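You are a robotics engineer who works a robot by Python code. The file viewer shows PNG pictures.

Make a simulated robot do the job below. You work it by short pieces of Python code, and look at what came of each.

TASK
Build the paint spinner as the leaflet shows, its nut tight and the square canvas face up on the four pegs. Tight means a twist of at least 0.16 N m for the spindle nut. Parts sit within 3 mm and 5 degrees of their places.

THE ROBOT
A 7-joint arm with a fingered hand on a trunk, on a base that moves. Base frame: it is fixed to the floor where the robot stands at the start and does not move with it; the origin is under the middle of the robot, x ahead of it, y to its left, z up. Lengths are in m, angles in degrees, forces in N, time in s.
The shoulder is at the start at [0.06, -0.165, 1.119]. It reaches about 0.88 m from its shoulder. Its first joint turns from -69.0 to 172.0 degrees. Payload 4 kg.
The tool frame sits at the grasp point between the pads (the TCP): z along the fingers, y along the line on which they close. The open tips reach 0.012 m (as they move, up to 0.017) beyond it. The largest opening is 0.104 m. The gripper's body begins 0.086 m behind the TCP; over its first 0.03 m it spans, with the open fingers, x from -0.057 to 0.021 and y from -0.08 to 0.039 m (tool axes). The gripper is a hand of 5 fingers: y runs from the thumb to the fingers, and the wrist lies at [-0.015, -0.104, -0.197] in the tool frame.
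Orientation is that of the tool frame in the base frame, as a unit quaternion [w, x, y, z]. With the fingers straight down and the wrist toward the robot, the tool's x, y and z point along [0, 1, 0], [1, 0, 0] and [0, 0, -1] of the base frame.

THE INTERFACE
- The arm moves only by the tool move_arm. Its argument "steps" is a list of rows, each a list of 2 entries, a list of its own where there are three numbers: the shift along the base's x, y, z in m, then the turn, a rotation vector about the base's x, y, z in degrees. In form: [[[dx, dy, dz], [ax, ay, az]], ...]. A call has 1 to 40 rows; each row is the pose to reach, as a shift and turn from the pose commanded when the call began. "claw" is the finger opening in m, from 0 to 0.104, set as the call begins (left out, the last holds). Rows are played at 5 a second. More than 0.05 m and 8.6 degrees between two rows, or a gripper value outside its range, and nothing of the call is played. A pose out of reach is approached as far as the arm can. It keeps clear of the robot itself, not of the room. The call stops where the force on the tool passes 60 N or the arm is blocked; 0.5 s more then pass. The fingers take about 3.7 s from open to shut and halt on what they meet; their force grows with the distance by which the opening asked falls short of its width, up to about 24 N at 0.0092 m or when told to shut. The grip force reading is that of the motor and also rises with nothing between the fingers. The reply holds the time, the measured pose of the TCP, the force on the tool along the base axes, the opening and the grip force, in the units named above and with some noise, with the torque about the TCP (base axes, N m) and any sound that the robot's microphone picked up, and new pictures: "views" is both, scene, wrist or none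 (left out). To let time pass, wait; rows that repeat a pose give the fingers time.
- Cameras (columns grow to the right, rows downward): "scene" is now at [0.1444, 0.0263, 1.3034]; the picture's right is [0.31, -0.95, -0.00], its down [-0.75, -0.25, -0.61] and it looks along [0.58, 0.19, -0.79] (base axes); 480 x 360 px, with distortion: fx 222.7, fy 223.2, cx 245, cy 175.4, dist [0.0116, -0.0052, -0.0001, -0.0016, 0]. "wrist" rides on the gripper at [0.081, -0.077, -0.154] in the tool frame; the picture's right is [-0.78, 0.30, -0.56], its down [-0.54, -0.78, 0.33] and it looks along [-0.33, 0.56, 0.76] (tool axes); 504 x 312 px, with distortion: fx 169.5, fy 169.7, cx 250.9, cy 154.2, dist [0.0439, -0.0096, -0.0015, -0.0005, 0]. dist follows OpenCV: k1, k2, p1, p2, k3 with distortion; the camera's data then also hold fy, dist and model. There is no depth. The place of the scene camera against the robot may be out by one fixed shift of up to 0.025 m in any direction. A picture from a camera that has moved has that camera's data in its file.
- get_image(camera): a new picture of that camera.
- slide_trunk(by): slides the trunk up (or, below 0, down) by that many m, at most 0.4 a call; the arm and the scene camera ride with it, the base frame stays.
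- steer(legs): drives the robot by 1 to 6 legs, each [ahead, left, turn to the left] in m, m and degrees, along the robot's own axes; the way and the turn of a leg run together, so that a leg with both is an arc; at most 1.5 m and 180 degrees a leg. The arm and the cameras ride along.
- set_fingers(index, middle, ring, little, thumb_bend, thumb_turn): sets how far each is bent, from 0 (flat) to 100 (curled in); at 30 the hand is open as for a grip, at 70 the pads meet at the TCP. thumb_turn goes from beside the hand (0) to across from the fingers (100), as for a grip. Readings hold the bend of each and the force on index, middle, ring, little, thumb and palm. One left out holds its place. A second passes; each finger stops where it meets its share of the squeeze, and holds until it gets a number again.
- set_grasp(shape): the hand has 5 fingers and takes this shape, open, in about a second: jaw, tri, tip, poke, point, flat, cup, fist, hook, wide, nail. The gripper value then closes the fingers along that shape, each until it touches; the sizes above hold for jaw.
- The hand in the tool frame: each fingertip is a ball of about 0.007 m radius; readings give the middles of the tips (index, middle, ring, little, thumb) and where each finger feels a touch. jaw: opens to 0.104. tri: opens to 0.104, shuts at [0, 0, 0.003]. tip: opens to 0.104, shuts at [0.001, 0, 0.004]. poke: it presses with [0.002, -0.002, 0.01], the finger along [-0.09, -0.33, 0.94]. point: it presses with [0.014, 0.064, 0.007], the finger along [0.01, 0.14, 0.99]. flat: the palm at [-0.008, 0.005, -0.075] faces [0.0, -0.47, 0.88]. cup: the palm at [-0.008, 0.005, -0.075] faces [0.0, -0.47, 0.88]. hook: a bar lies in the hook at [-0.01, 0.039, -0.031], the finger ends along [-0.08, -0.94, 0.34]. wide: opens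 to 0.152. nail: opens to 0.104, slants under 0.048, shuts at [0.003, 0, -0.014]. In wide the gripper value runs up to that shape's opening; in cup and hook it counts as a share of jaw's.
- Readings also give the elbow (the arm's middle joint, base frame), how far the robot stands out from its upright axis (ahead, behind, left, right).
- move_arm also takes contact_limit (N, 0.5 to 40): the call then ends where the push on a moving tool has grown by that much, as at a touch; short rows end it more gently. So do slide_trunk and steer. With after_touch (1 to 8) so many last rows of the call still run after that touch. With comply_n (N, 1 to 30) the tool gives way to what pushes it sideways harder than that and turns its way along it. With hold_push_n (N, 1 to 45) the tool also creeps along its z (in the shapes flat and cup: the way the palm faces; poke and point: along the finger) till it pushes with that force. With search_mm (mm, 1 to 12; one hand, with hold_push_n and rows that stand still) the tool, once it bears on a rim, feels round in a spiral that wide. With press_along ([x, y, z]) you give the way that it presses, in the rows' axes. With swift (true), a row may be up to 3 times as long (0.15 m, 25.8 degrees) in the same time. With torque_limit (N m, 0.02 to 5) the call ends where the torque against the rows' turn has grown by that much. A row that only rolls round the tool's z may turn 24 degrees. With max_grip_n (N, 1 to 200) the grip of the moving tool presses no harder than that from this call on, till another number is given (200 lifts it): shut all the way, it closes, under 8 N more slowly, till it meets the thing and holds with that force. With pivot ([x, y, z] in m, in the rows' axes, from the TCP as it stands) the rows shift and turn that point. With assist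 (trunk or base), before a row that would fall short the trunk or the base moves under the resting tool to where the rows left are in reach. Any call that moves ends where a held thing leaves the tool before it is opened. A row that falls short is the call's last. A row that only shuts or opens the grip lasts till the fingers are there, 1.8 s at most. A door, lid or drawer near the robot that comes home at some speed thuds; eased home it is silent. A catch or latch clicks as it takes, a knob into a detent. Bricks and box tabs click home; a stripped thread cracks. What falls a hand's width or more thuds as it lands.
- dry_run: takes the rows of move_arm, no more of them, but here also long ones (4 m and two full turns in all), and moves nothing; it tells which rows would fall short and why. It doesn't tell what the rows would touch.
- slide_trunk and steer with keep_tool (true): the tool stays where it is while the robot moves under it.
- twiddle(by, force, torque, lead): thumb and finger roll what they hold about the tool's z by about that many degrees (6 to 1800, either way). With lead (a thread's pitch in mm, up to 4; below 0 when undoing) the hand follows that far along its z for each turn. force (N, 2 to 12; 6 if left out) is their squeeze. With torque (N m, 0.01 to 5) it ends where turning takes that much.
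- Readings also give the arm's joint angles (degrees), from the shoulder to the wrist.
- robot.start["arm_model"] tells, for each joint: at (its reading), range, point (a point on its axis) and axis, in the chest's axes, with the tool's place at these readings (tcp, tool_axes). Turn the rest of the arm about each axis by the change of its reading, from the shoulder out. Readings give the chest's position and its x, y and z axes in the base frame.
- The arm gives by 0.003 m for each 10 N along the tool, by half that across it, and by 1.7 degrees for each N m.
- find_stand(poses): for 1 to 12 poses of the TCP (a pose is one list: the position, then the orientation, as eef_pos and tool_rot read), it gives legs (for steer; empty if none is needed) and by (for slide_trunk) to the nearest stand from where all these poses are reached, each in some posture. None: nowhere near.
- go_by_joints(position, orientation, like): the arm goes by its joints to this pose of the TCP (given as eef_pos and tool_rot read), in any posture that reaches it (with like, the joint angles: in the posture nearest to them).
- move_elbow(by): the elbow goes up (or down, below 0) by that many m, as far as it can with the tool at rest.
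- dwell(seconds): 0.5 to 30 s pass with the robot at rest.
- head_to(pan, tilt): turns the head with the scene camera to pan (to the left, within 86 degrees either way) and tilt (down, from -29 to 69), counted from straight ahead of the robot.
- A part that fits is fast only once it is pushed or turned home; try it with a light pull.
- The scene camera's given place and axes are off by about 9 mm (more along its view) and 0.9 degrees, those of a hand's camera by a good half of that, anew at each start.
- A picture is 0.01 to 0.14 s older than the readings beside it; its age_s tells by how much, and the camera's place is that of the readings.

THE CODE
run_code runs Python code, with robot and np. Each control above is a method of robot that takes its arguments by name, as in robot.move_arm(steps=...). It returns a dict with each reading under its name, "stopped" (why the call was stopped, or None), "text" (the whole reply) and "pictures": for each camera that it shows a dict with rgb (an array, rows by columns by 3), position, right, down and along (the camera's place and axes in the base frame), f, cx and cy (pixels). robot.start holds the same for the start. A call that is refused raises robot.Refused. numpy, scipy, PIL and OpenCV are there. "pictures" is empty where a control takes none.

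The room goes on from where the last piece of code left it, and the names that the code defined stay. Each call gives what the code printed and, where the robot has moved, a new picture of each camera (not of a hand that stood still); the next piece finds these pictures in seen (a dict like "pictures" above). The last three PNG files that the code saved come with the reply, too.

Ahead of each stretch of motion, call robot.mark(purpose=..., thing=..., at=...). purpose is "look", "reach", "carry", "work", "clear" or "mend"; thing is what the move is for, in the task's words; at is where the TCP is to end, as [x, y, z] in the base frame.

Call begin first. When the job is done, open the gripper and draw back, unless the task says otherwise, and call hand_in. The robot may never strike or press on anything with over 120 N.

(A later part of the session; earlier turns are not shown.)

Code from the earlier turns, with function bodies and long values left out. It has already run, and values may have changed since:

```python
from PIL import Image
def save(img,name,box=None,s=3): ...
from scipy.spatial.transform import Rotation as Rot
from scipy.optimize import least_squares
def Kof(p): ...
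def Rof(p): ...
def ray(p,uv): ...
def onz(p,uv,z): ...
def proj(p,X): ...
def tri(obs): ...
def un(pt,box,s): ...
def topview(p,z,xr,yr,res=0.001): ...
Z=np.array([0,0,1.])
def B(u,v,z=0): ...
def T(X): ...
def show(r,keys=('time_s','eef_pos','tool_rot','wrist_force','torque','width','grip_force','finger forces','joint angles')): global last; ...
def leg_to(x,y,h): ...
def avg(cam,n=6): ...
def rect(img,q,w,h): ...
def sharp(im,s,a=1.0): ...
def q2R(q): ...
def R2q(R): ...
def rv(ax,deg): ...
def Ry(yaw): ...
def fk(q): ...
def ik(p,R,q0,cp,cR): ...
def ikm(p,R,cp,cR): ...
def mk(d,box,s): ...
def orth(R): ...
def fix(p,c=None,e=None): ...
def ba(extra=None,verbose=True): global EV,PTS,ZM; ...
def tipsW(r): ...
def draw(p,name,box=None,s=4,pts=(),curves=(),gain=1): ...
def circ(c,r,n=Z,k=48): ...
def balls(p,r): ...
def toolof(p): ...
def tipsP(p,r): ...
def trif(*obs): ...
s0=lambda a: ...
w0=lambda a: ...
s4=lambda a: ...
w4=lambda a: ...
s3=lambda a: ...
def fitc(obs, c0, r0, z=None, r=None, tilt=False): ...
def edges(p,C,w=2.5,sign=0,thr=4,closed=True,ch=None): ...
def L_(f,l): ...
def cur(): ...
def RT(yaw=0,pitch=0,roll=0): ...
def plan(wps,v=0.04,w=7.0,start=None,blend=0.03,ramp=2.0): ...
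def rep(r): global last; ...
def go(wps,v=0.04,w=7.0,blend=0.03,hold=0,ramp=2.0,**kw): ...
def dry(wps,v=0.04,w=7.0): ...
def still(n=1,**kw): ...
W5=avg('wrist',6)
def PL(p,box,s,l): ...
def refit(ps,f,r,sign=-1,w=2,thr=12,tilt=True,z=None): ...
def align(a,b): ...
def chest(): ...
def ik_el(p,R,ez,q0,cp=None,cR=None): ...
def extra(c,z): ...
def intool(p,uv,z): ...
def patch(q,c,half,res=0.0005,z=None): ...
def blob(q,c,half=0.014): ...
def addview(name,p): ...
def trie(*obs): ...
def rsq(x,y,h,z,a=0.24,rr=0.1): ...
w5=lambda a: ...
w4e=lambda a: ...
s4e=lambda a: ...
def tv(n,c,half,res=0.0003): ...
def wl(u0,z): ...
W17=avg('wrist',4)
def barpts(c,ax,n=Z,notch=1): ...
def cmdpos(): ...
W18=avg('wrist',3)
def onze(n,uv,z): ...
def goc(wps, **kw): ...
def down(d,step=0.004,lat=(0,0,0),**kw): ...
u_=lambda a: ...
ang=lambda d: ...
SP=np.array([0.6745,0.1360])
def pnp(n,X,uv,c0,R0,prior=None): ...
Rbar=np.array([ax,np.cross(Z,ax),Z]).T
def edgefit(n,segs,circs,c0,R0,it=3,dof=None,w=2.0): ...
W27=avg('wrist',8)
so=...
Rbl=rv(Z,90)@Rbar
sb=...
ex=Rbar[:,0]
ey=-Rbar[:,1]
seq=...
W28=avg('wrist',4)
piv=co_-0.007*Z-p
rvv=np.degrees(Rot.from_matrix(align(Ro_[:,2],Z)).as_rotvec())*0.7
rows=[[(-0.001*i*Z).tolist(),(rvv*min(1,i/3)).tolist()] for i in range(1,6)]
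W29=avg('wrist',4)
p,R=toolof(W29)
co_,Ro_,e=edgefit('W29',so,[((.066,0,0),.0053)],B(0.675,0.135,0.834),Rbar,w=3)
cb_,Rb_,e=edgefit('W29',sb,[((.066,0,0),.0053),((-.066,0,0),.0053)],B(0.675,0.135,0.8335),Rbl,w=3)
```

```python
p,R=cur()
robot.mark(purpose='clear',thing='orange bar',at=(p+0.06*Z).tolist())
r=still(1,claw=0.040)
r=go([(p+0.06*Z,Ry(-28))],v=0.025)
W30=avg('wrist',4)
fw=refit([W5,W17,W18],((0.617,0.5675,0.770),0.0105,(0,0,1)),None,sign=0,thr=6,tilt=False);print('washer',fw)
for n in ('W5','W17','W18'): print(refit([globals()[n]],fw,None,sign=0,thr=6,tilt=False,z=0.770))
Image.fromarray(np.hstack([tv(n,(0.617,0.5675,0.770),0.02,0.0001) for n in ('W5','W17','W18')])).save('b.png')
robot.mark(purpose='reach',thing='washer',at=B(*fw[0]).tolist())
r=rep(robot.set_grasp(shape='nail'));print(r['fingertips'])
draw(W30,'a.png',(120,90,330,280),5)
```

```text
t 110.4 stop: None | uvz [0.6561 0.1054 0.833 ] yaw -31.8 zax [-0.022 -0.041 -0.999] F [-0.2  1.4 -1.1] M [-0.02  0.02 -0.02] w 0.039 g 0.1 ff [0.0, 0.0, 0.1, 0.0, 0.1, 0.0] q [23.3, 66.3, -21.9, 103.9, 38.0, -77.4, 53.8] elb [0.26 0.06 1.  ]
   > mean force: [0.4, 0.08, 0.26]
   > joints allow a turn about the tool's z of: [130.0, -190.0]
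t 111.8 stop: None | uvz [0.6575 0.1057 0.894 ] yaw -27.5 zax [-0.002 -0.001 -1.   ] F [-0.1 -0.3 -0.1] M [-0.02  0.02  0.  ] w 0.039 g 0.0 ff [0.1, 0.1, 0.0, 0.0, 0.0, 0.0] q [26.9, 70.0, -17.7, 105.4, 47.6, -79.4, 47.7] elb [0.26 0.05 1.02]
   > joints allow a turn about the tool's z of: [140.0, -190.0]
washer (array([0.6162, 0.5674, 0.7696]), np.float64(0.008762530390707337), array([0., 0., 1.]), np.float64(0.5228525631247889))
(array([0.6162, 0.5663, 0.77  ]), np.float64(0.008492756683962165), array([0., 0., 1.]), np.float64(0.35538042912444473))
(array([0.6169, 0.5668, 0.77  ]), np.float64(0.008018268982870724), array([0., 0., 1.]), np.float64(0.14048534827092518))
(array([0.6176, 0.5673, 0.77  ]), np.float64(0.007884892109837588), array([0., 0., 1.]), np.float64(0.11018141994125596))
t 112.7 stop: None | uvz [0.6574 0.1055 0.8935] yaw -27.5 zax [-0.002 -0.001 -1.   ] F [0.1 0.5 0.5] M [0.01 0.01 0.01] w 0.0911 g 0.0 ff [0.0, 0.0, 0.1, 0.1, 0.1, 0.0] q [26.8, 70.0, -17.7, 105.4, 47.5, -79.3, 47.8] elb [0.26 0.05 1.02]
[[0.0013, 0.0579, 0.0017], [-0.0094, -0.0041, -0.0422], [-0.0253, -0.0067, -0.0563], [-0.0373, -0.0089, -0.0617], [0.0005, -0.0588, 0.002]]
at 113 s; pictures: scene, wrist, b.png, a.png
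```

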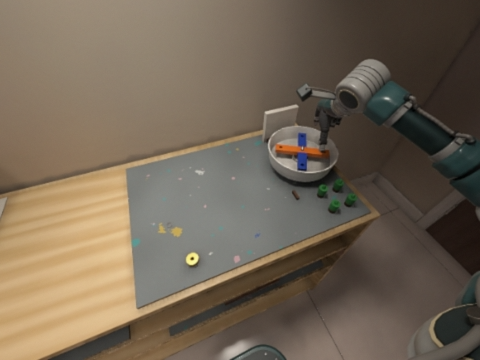

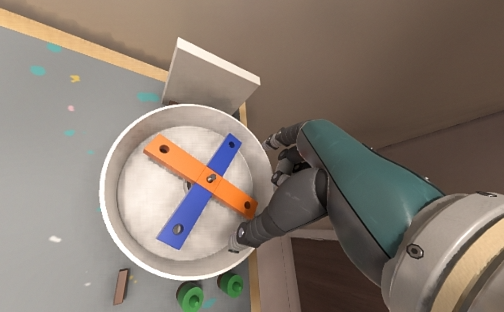

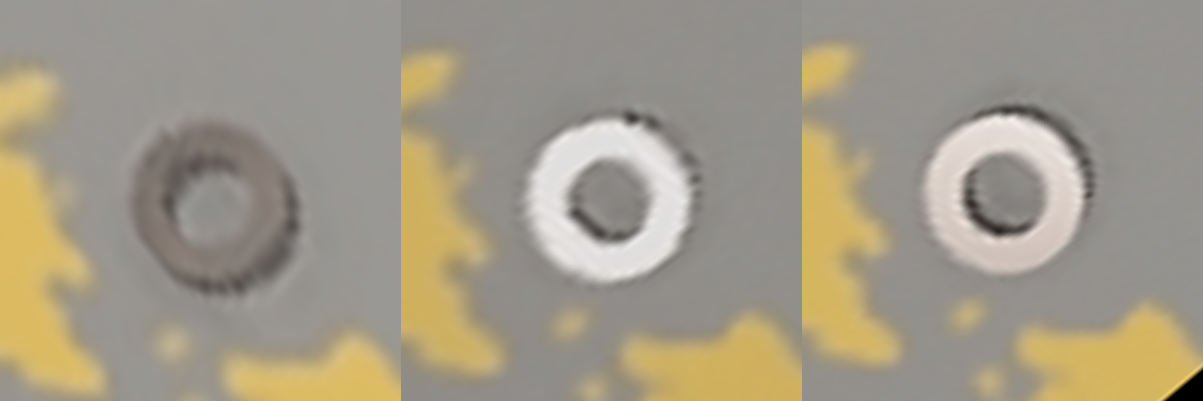

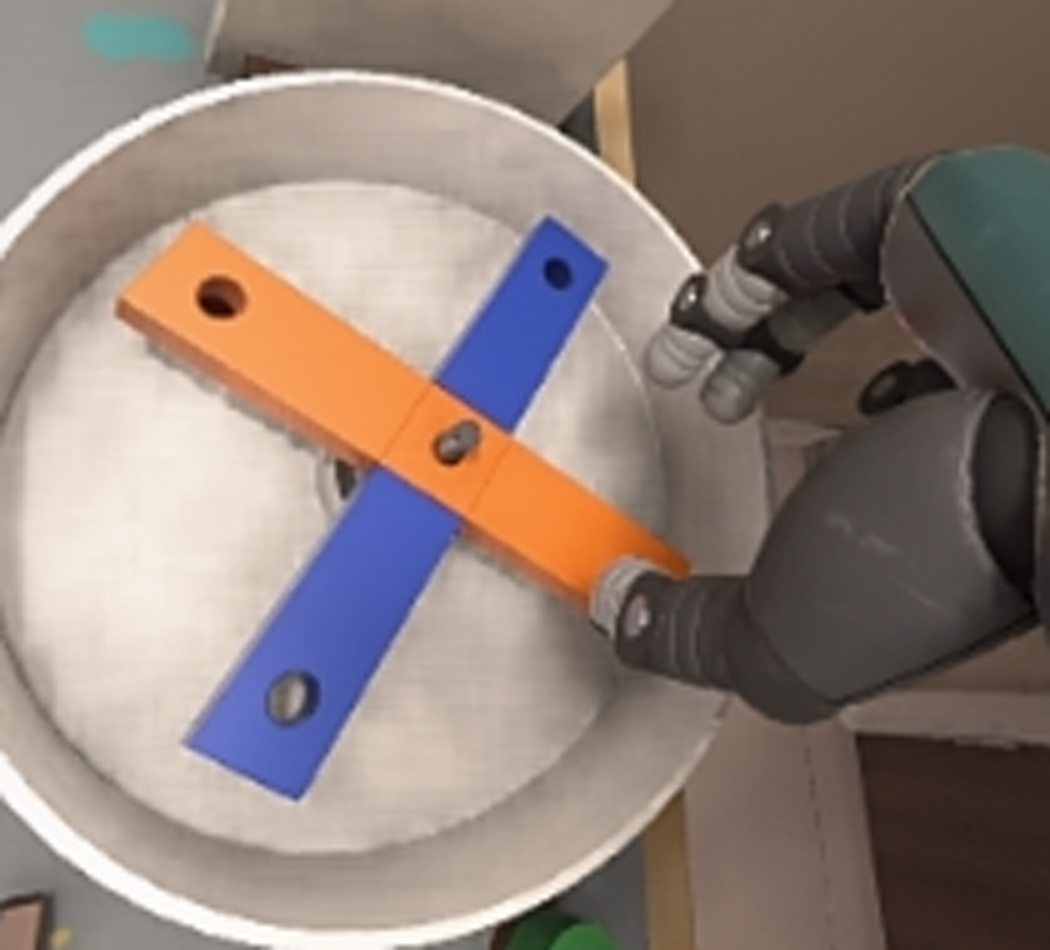

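```python
wa=np.array([0.6168,0.5668]);Rg=Ry(30)
r=goc([(B(0.63,0.36,0.89),Ry(5)),(B(*wa,0.795)-Rg@[0.003,0,0],Rg)],claw=0.026,blend=0.06);R31=r;print(r['fingertips'],r['bend'])
W31=avg('wrist',4);print(addview('W31',W31),T(toolof(W31)[0]),T(cmdpos()))
f=refit([W31],((*wa,0.77),0.008,(0,0,1)),None,sign=0,thr=5,tilt=False,z=0.7698);print(f)
draw(W31,'a.png',(205,140,295,230),11,[],[circ(B(*wa,0.7698),0.008,k=20)]+balls(W31,r),gain=1.3)
```

```text
t 120.0 stop: None | uvz [0.6194 0.5637 0.7928] yaw 30.2 zax [-0.002  0.005 -1.   ] F [-0.4 -0.3  0.7] M [-0.02  0.    0.  ] w 0.0265 g 0.1 ff [0.1, 0.0, 0.0, 0.0, 0.1, 0.0] q [39.2, 26.5, -54.1, 113.9, 29.9, -80.1, 32.6] elb [0.39 0.24 0.88]
   > joints allow a turn about the tool's z of: [60.0, -210.0]
[[0.0013, 0.0206, -0.0142], [-0.0094, -0.0039, -0.0467], [-0.0251, -0.0073, -0.0551], [-0.036, -0.0079, -0.0609], [0.0021, -0.0207, -0.0149]] [71.0, 93.0, 95.0, 96.0, 50.0, 100.0]
['a1'] [0.6185 0.5643 0.7921] [0.6185 0.5641 0.7943]
(array([0.6158, 0.5681, 0.7698]), np.float64(0.008343412803596902), array([0., 0., 1.]), np.float64(0.6167131686084034))
at 120 s; pictures: scene, wrist, a.png
```

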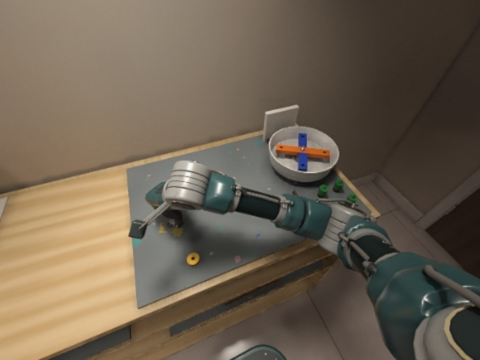

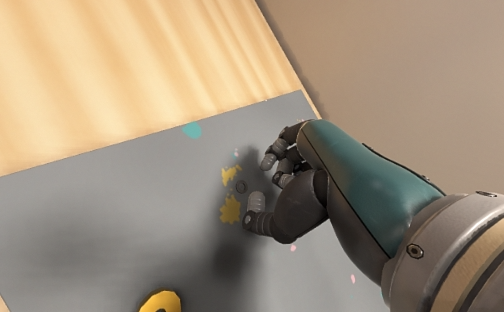

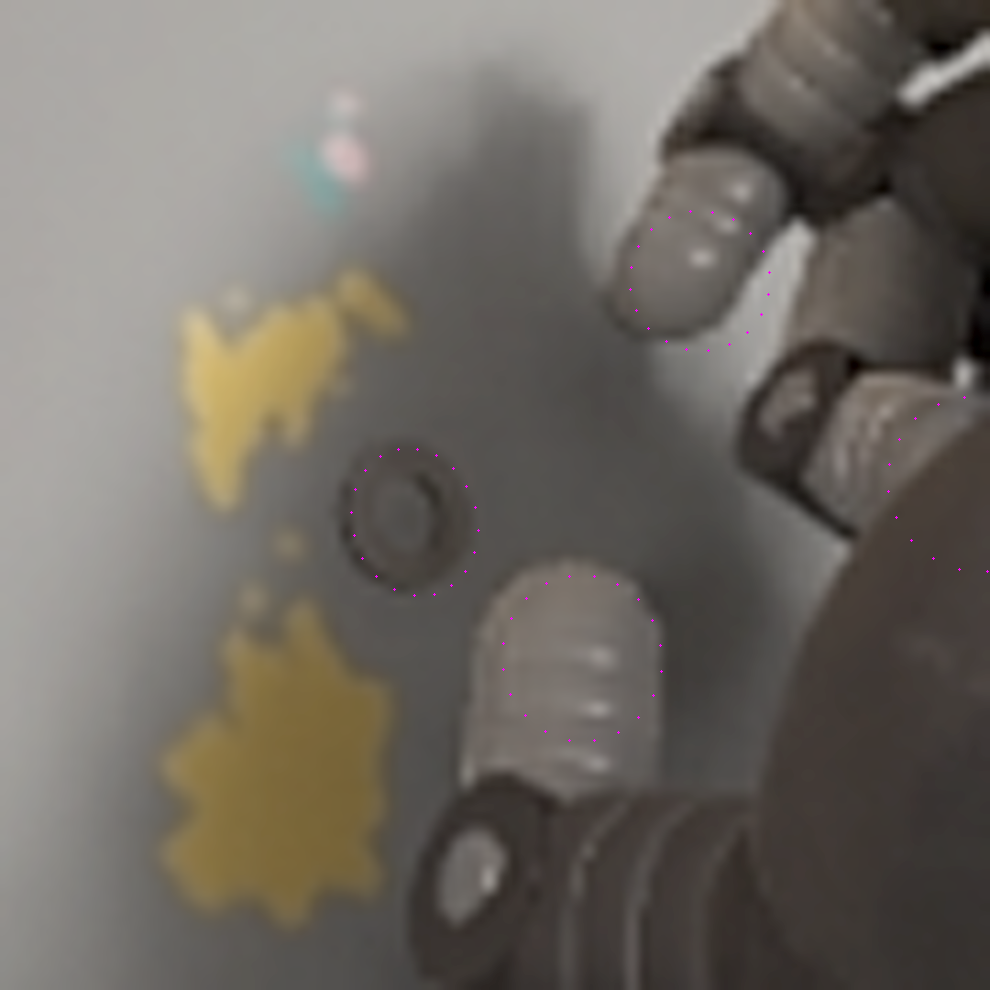

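```python
wa=np.array([0.6163,0.5675])
r=goc([(B(*wa,0.7665)-Rg@[0.003,0,0],Rg)],v=0.012)
W32=avg('wrist',4);p,R=toolof(W32);print(T(p+R@[0.003,0,0]),r['fingertips'])
draw(W32,'a.png',(225,140,295,220),13,[p+R@[0.003,0,p[2]-0.7698]],[circ(B(*wa,0.7698),0.008,k=20)],gain=1.5)
```

```text
t 121.6 stop: None | uvz [0.6202 0.563  0.7652] yaw 29.8 zax [ 0.003  0.001 -1.   ] F [ 0.3 -0.3 -0.4] M [-0.   -0.02  0.02] w 0.0265 g 0.1 ff [0.1, 0.0, 0.0, 0.0, 0.1, 0.0] q [36.6, 26.6, -55.3, 111.9, 26.7, -76.5, 32.6] elb [0.38 0.23 0.88]
   > joints allow a turn about the tool's z of: [80.0, -210.0]
[0.6181 0.5655 0.7644] [[0.0013, 0.0206, -0.0142], [-0.0094, -0.0039, -0.0467], [-0.0251, -0.0073, -0.0551], [-0.036, -0.0079, -0.0609], [0.0021, -0.0207, -0.0149]]
at 122 s; pictures: scene, wrist, a.png
```

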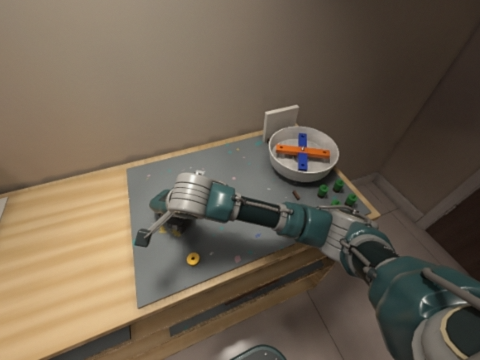

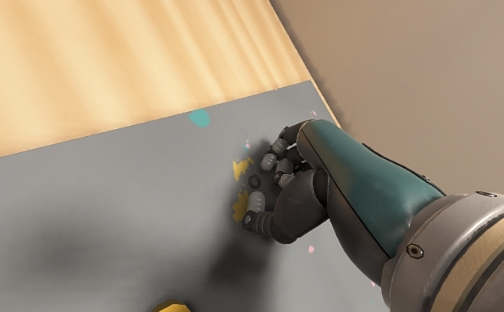

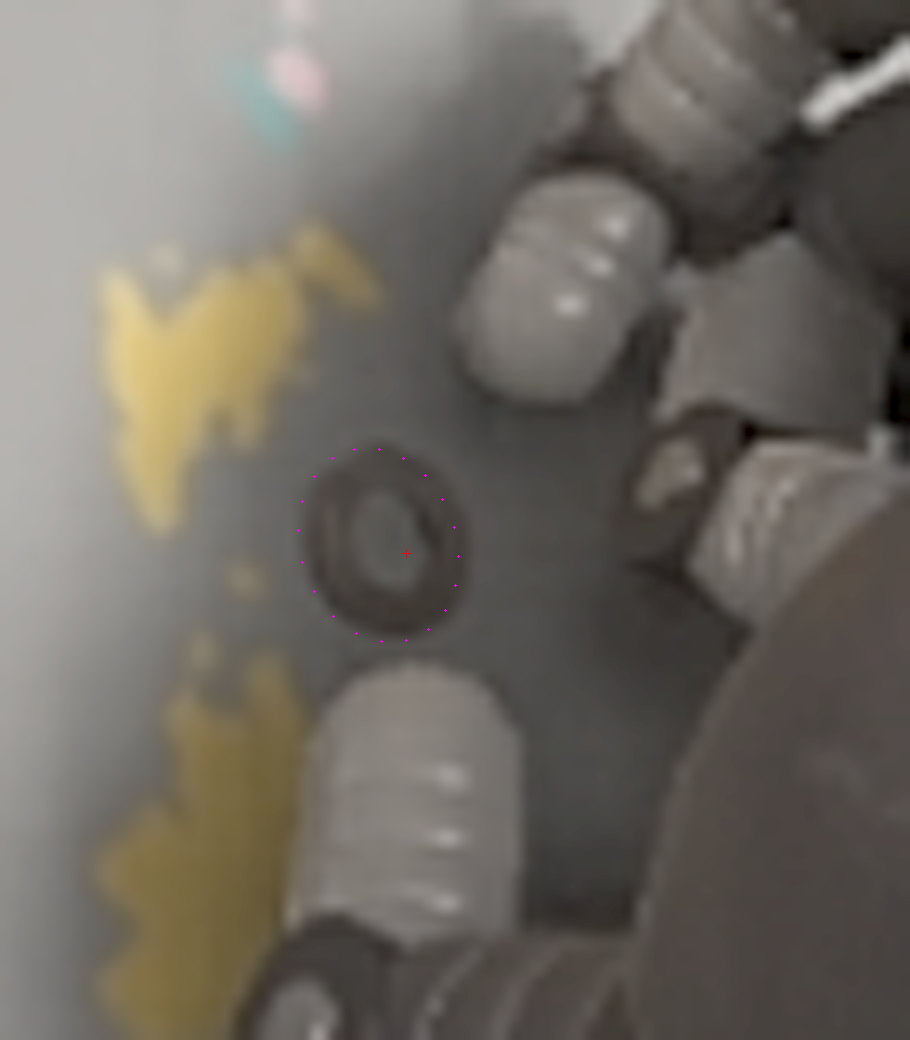

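```python
w=intool(W32,un((388,538),(225,140),13),p[2]-0.7698);print(w)
lat=R@np.array([w[0]-0.003,w[1]-0.0003,0])
r=rep(robot.move_arm(steps=[[(lat-0.0005*Z).tolist(),[0,0,0]]]+[[(lat-0.001*Z).tolist(),[0,0,0]]]*6,hold_push_n=3))
W33=avg('wrist',4);p,R=toolof(W33);print(T(p+R@[0.003,0,0]),r['fingertips'])
draw(W33,'a.png',(225,140,295,220),13,[p+R@[0.003,0,p[2]-0.7698]],[circ(B(*wa,0.7698),0.008,k=20)],gain=1.5)
```

```text
[ 0.005   0.0003 -0.0054]
t 123.1 stop: None | uvz [0.6193 0.5657 0.762 ] yaw 29.8 zax [ 0.006  0.004 -1.   ] F [ 1.2 -1.2  2.9] M [ 0.01 -0.01  0.  ] w 0.0264 g 0.1 ff [3.2, 0.0, 0.0, 0.0, 0.1, 0.1] q [36.2, 26.4, -55.5, 111.7, 26.2, -76.0, 32.7] elb [0.38 0.23 0.87]
   > mean force: [0.18, -0.75, 3.1]
   > touch: [[0.0064, 0.0158, -0.0073], -, -, -, -]
   > joints allow a turn about the tool's z of: [80.0, -210.0]
[0.6171 0.5681 0.7618] [[0.002, 0.0198, -0.014], [-0.0094, -0.0039, -0.0467], [-0.0251, -0.0073, -0.0551], [-0.036, -0.0079, -0.0609], [0.0029, -0.0206, -0.0145]]
at 123 s; pictures: scene, wrist, a.png
```

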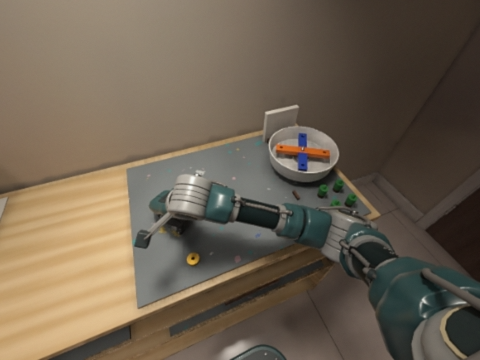

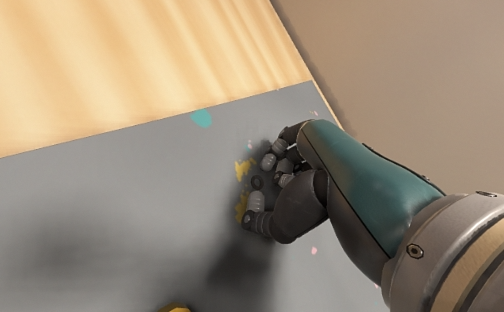

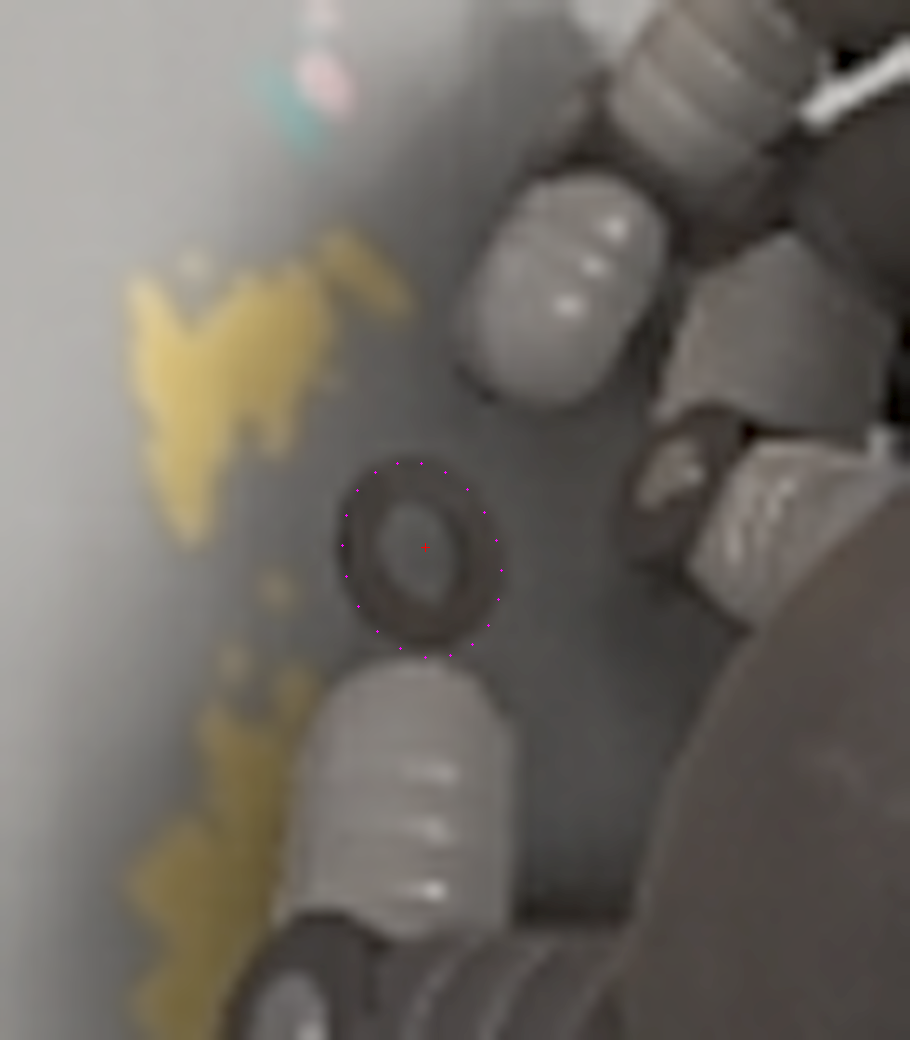

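```python
r=still(3,claw=0.0,max_grip_n=5,hold_push_n=3)
W34=avg('wrist',4);p,R=toolof(W34);print(T(p+R@[0.003,0,0]),r['fingertips'])
draw(W34,'a.png',(225,140,295,220),13,gain=1.5)
```

```text
t 125.1 stop: None | uvz [0.6172 0.5658 0.762 ] yaw 29.8 zax [ 0.003  0.003 -1.   ] F [ 1.6 -1.   2.6] M [0.02 0.05 0.02] w 0.0111 g 5.3 ff [5.3, 0.1, 0.0, 0.0, 3.6, 0.1] q [36.2, 26.4, -55.5, 111.7, 26.1, -76.1, 32.7] elb [0.38 0.23 0.87]
   > mean force: [1.54, -0.28, 3.21]
   > touch: [[0.0036, 0.0099, -0.0081], -, -, -, [0.004, -0.009, -0.0075]]
   > joints allow a turn about the tool's z of: [80.0, -210.0]
[0.617  0.5678 0.7613] [[0.004, 0.0122, -0.0152], [-0.0096, -0.0038, -0.0555], [-0.0251, -0.007, -0.0618], [-0.036, -0.0069, -0.0687], [0.0033, -0.0148, -0.0152]]
at 125 s; pictures: scene, wrist, a.png
```

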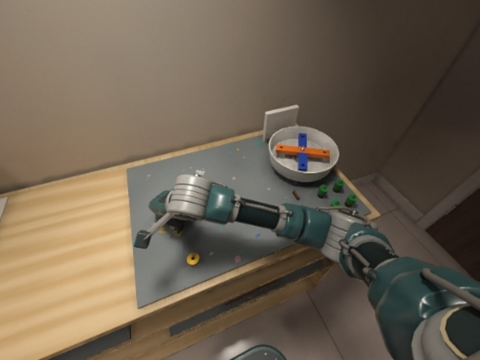

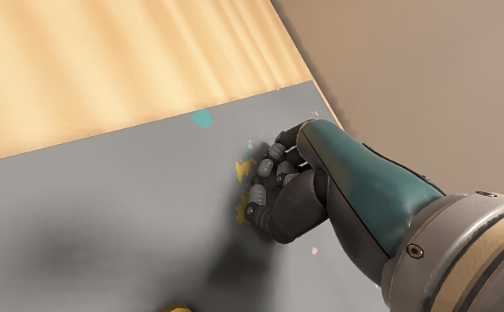

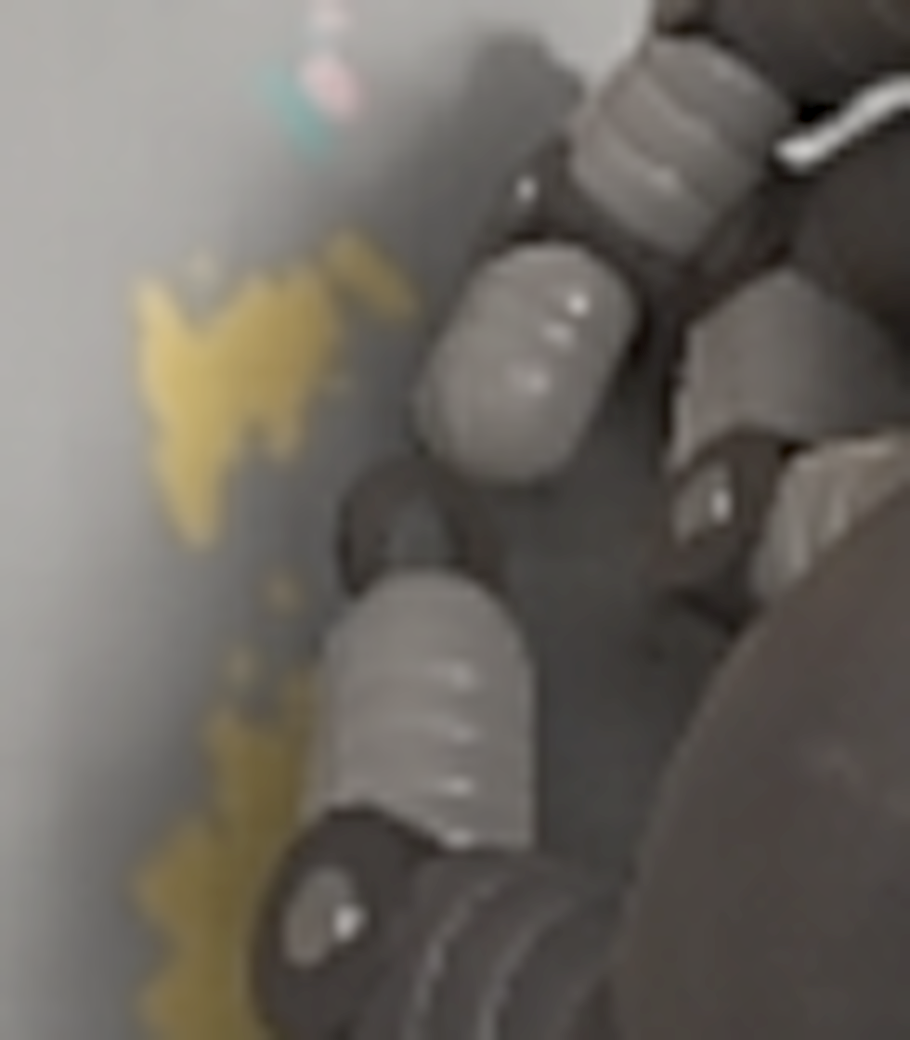

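```python
robot.mark(purpose='carry',thing='washer',at=B(*SP,0.828).tolist())
r=down(-0.032,step=0.008)
W35=avg('wrist',6);p,R=toolof(W35);print(T(p),r['fingertips'])
draw(W35,'a.png',(215,140,295,220),13,[],[circ(p+R@[0.004,0,-0.0078],0.008,k=20)],gain=1.5)
```

```text
t 126.3 stop: None | uvz [0.6187 0.5647 0.7919] yaw 29.8 zax [ 0.003  0.001 -1.   ] F [-0.2 -0.2 -0.7] M [-0.   -0.02  0.01] w 0.0104 g 3.2 ff [2.8, 0.1, 0.0, 0.0, 2.8, 0.0] q [38.8, 26.2, -53.9, 114.1, 28.8, -80.5, 32.9] elb [0.39 0.23 0.88]
   > touch: [[0.001, 0.0069, -0.0083], -, -, -, [0.004, -0.0085, -0.0086]]
   > joints allow a turn about the tool's z of: [70.0, -210.0]
[0.618  0.564  0.7925] [[0.0031, 0.012, -0.0138], [-0.0086, -0.0045, -0.0536], [-0.0246, -0.0058, -0.0624], [-0.0373, -0.0072, -0.0672], [0.0033, -0.0148, -0.0152]]
at 126 s; pictures: scene, wrist, a.png
```

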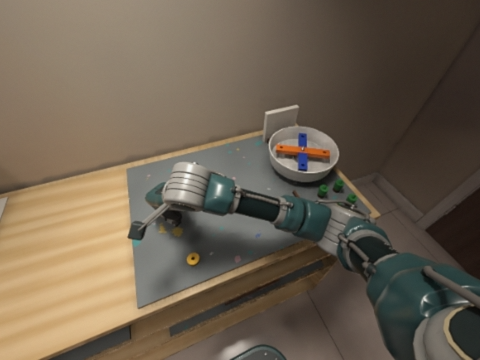

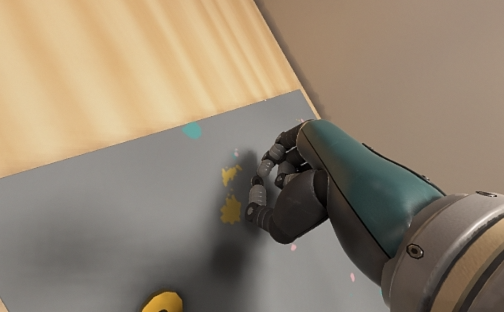

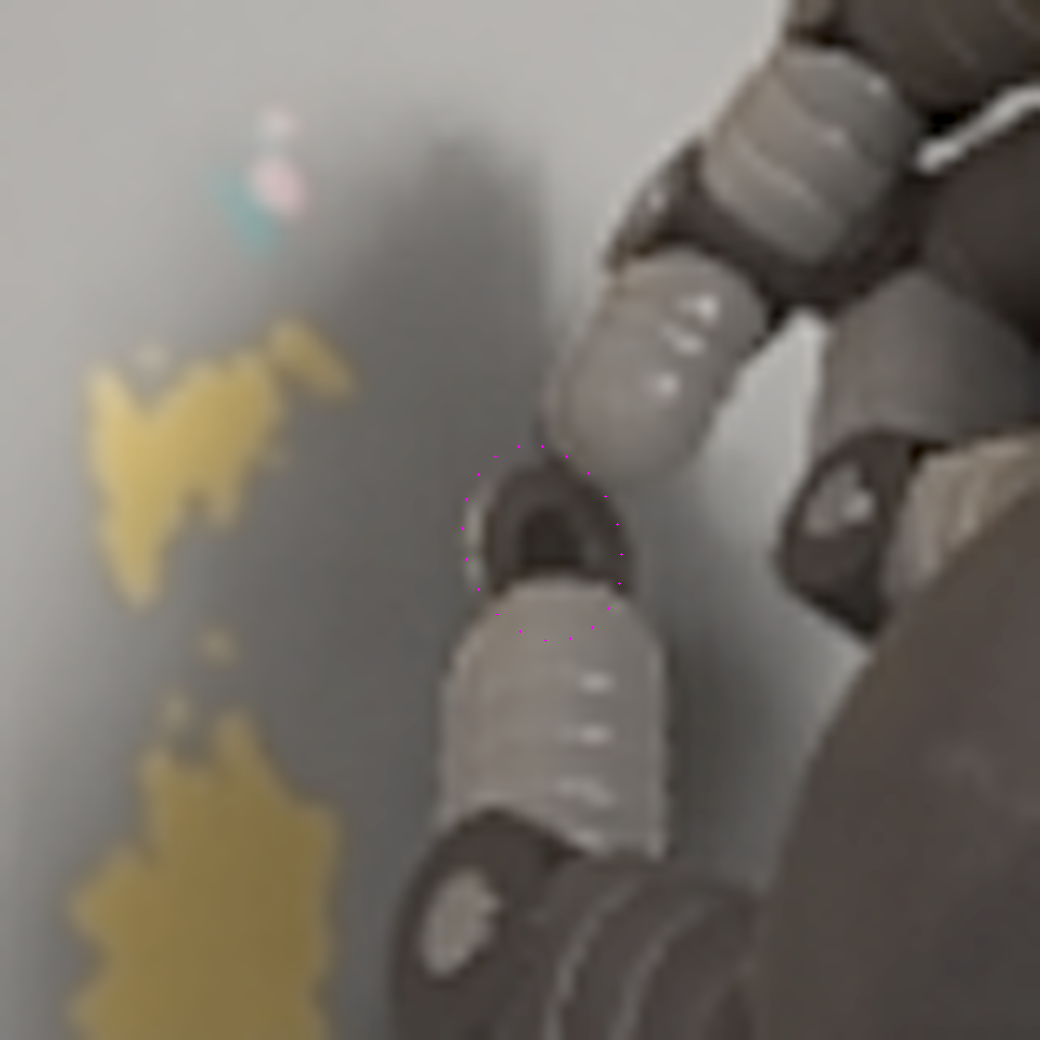

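```python
hw=intool(W35,un((554,552),(215,140),13),-0.0084);print(hw)
Rg=Ry(35);pg=B(*SP,0.8475+0.0016+0.016)-Rg@hw
p,R=cur()
r=goc([(p+B(0,-0.02,0.07),R),(B(0.66,0.25,0.885),Rg),(pg+0.015*Z,Rg),(pg,Rg)],blend=0.03,v=0.03)
W36=avg('wrist',8);p,R=toolof(W36);print(T(p+R@hw),T(cmdpos()+R@hw),addview('W36',W36))
draw(W36,'a.png',(225,155,280,205),20,[B(*SP,0.8475),B(*SP,0.833),p+R@hw],[circ(p+R@hw,0.008,k=20),circ(B(*SP,0.8475),0.004,k=14)],gain=1.3)
```

```text
[ 0.0031 -0.0006 -0.0084]
t 131.2 stop: None | uvz [0.6741 0.1355 0.857 ] yaw 35.2 zax [-0.003 -0.001 -1.   ] F [-0.1 -0.4  0.4] M [-0.01 -0.01  0.03] w 0.0104 g 3.3 ff [2.7, 0.0, 0.0, 0.0, 2.6, 0.0] q [31.8, 65.3, -20.5, 85.1, 86.9, -69.5, -33.0] elb [0.28 0.06 1.  ]
   > touch: [[0.0005, 0.007, -0.0077], -, -, -, [0.0032, -0.0094, -0.0075]]
   > joints allow a turn about the tool's z of: [200.0, -130.0]
[0.6708 0.1362 0.8672] [0.6744 0.1365 0.8655] ['p2', 'wo', 'a1', 'a2', 'a3']
at 131 s; pictures: scene, wrist, a.png
```

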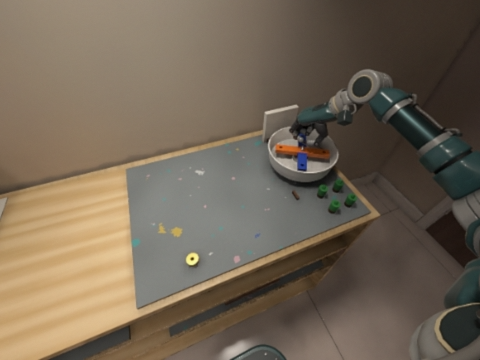

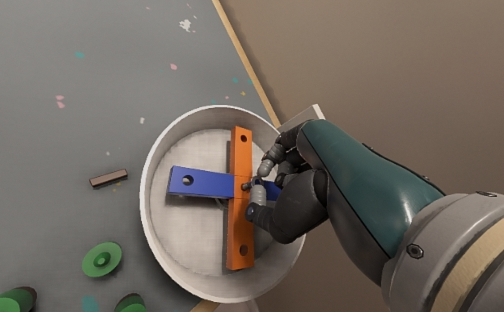

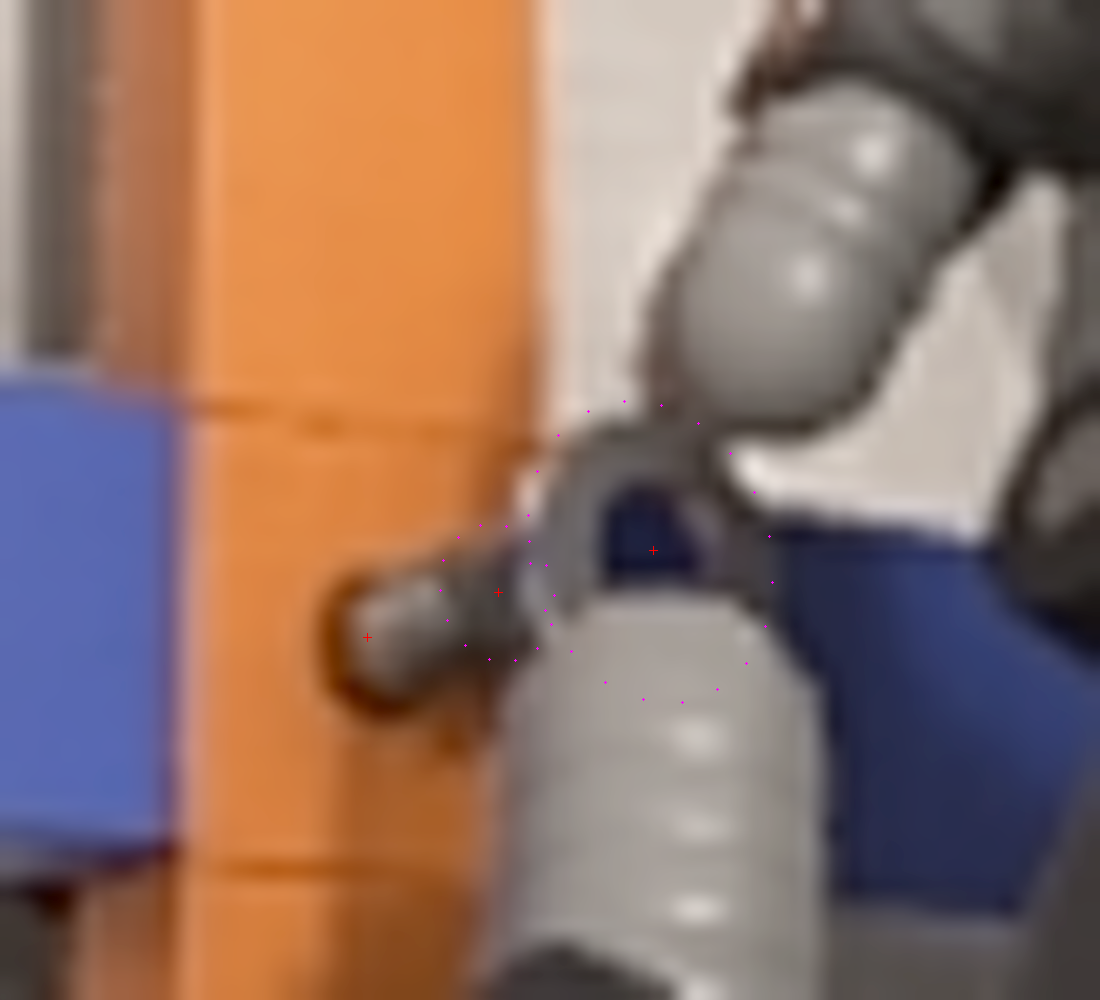

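```python
XA=57.0   # direction of the orange bar in table axes
def Rcross(a): ax=B(np.cos(np.radians(a)),np.sin(np.radians(a)));return np.array([ax,np.cross(Z,ax),Z]).T
def crossfit(n,arms=(0,1,2,3),holes=None,a0=None,dof=(1,1,1,0,0,1),w=2.0):
    segs=[];cs=[]
    for k in arms:
        Q=rv(Z,90*k)
        for a,b in [((.08,-.013,0),(.016,-.013,0)),((.08,.013,0),(.016,.013,0)),((.082,-.011,0),(.082,.011,0))]: segs.append((Q@a,Q@b))
    for k in (arms if holes is None else holes): cs.append((rv(Z,90*k)@[.066,0,0],.0053))
    c0=B(*SP,0.833);R0=Rcross(XA if a0 is None else a0);o=fix(globals()[n])['position']
    keep=[]
    for a,b in segs:   # keep the edges that are silhouettes; use bottom edges on the side facing the camera
        m=(a+b)/2;t=(b-a)/np.linalg.norm(b-a);nn=np.cross(t,Z)
        ctr=m*0.9 if np.linalg.norm(b-a)<0.03 else t*(m@t)
        if nn@(m-ctr)<0: nn=-nn
        keep.append((a,b) if (R0@nn)@(o-c0-R0@m)<0 else (a-0.014*Z,b-0.014*Z))
    c,Rr,e=edgefit(n,keep,cs,c0,R0,dof=np.array(dof,float),w=w)
    return c,Rr,e
for n,arms in (('W30',(0,1,3)),('W29',(0,1,3)),('W36',(0,1,2))):
    c,Rr,e=crossfit(n,arms);print(n,T(c),ang(T(Rr[:,0])),e)
hw=intool(W36,un((660,555),(225,155),20),-0.0084);print(hw,'washer rel',T(p+R@hw-c))
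print('spindle base rel',T(onz(fix(W36),un((388,641),(225,155),20),c[2])-c))
draw(W36,'a.png',(150,110,300,280),6,[c],barpts(c,Rr[:,0],notch=-1)+barpts(c,Rr[:,1],notch=-1))
```

```text
W30 [0.6741 0.1345 0.8334] 57.66411748119092 0.5082239431570711
W29 [0.6743 0.1351 0.8327] 57.14212937572484 0.24483976617132416
W36 [0.6739 0.1357 0.8348] 57.641395683558436 0.3548724752903374
[ 0.0026 -0.0007 -0.0084] washer rel [-0.0028  0.0001  0.0324]
spindle base rel [ 0.0006 -0.0003  0.    ]
at 131 s; pictures: a.png
```

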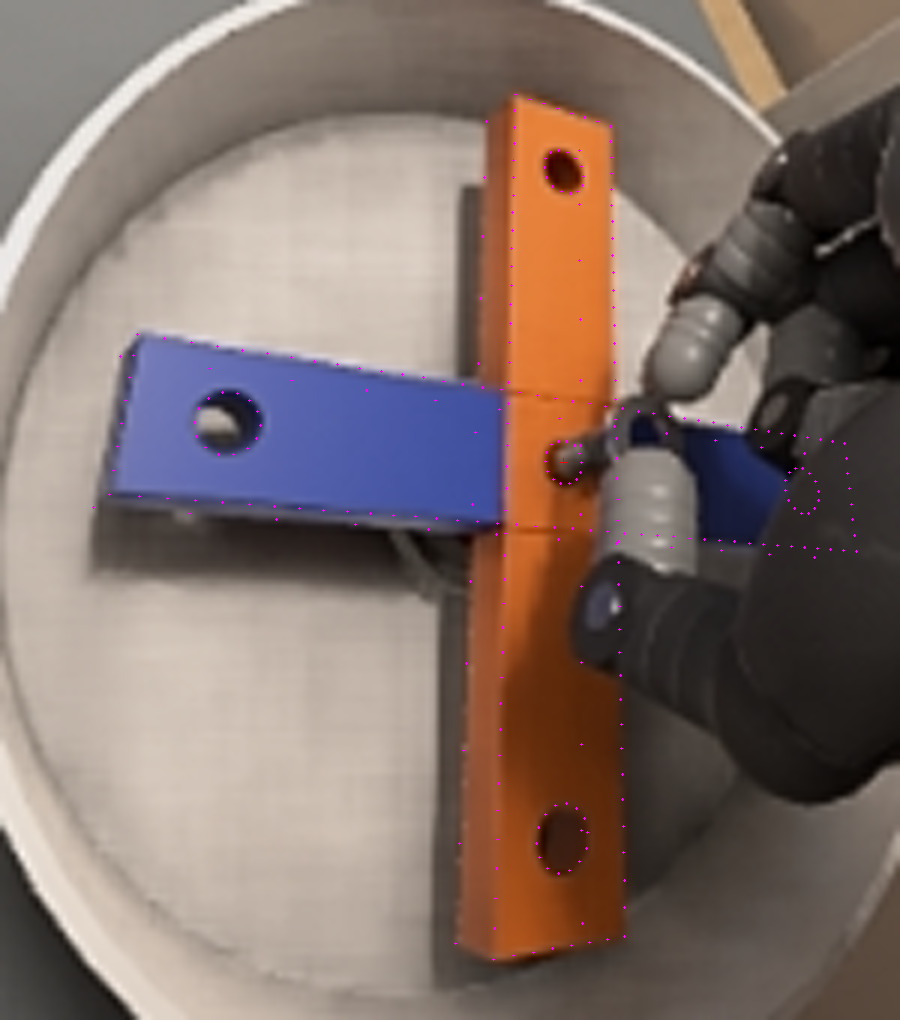

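```python
XA=57.6
def rel(d,n=2,**kw): return rep(robot.move_arm(steps=[[(B(*d)*1e-3*(i+1)/n).tolist(),[0,0,0]] for i in range(n)],**kw))
def look(h,arms=(0,1,2),n=6):
    global WX
    WX=avg('wrist',n);p,R=toolof(WX);c,Rr,e=crossfit('WX',arms);d=T(p+R@h-c)*1e3;print('rel mm',d,'cross',T(c),round(ang(T(Rr[:,0])),1),round(e,2),'cmd-act',T(cmdpos()-p)*1e3);return p,R,c,Rr,d
r=rel((2.0,-0.2,-13),3)
p,R,c,Rr,d=look(hw)
draw(WX,'a.png',(225,155,280,205),20,[c,c+0.0143*Z,p+R@hw],[circ(p+R@hw,0.008,k=20),circ(c+0.0143*Z,0.004,k=14)],gain=1.3)
```

```text
t 132.3 stop: None | uvz [0.6774 0.1341 0.8443] yaw 35.2 zax [-0.004 -0.001 -1.   ] F [-0.4  0.6 -0.3] M [-0.   -0.02  0.01] w 0.0104 g 2.8 ff [2.8, 0.1, 0.1, 0.0, 2.5, 0.0] q [31.6, 64.1, -21.1, 83.8, 86.2, -68.6, -34.0] elb [0.28 0.07 1.  ]
   > touch: [[0.0016, 0.0064, -0.0082], -, -, -, [0.0039, -0.0097, -0.0079]]
   > joints allow a turn about the tool's z of: [200.0, -130.0]
rel mm [ 1.3345  0.405  19.4975] cross [0.6754 0.1372 0.8333] 57.6 0.39 cmd-act [-0.1244 -1.8721 -0.3097]
at 132 s; pictures: scene, wrist, a.png
```

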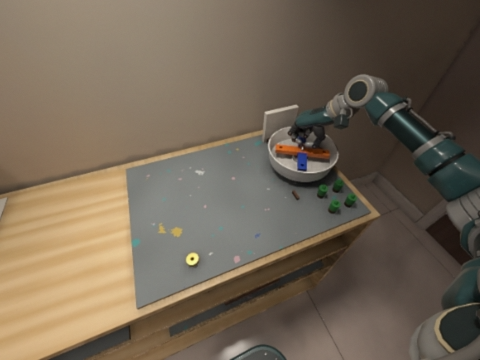

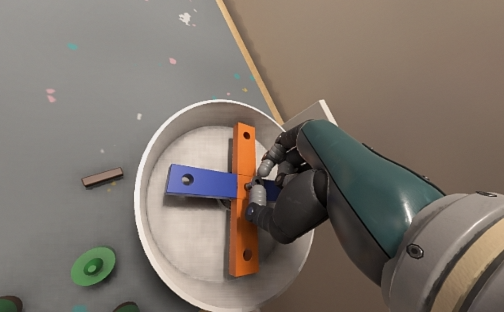

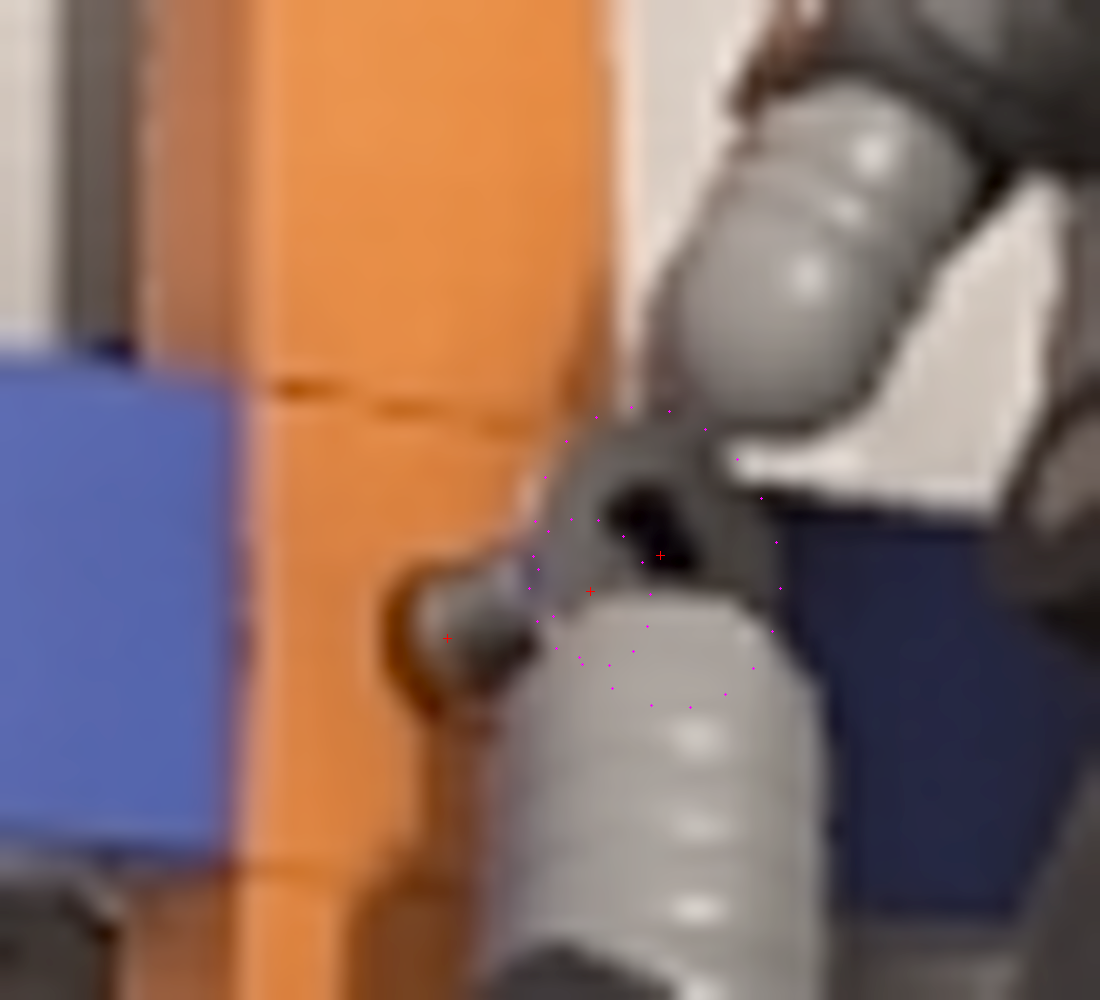

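```python
r=rel((-0.9,-0.5,-2.5),2)
p,R,c,Rr,d=look(hw)
draw(WX,'a.png',(225,155,280,205),20,[c,c+0.0143*Z,p+R@hw],[circ(p+R@hw,0.008,k=20),circ(c+0.0143*Z,0.004,k=14)],gain=1.5)
```

```text
t 132.8 stop: None | uvz [0.6775 0.1327 0.8422] yaw 35.2 zax [-0.003 -0.001 -1.   ] F [-0.1  0.2  0.3] M [ 0.   -0.01  0.03] w 0.0104 g 3.4 ff [2.7, 0.1, 0.0, 0.1, 2.7, 0.0] q [31.1, 64.2, -21.0, 83.7, 86.3, -68.2, -34.2] elb [0.28 0.07 1.  ]
   > touch: [[0.0015, 0.0071, -0.0079], -, -, -, [0.0046, -0.0088, -0.0082]]
   > joints allow a turn about the tool's z of: [120.0, -130.0]
rel mm [ 0.5815  0.141  17.4924] cross [0.6735 0.1348 0.8323] 57.7 0.38 cmd-act [ 1.5938  0.342  -0.2891]
at 133 s; pictures: scene, wrist, a.png
```

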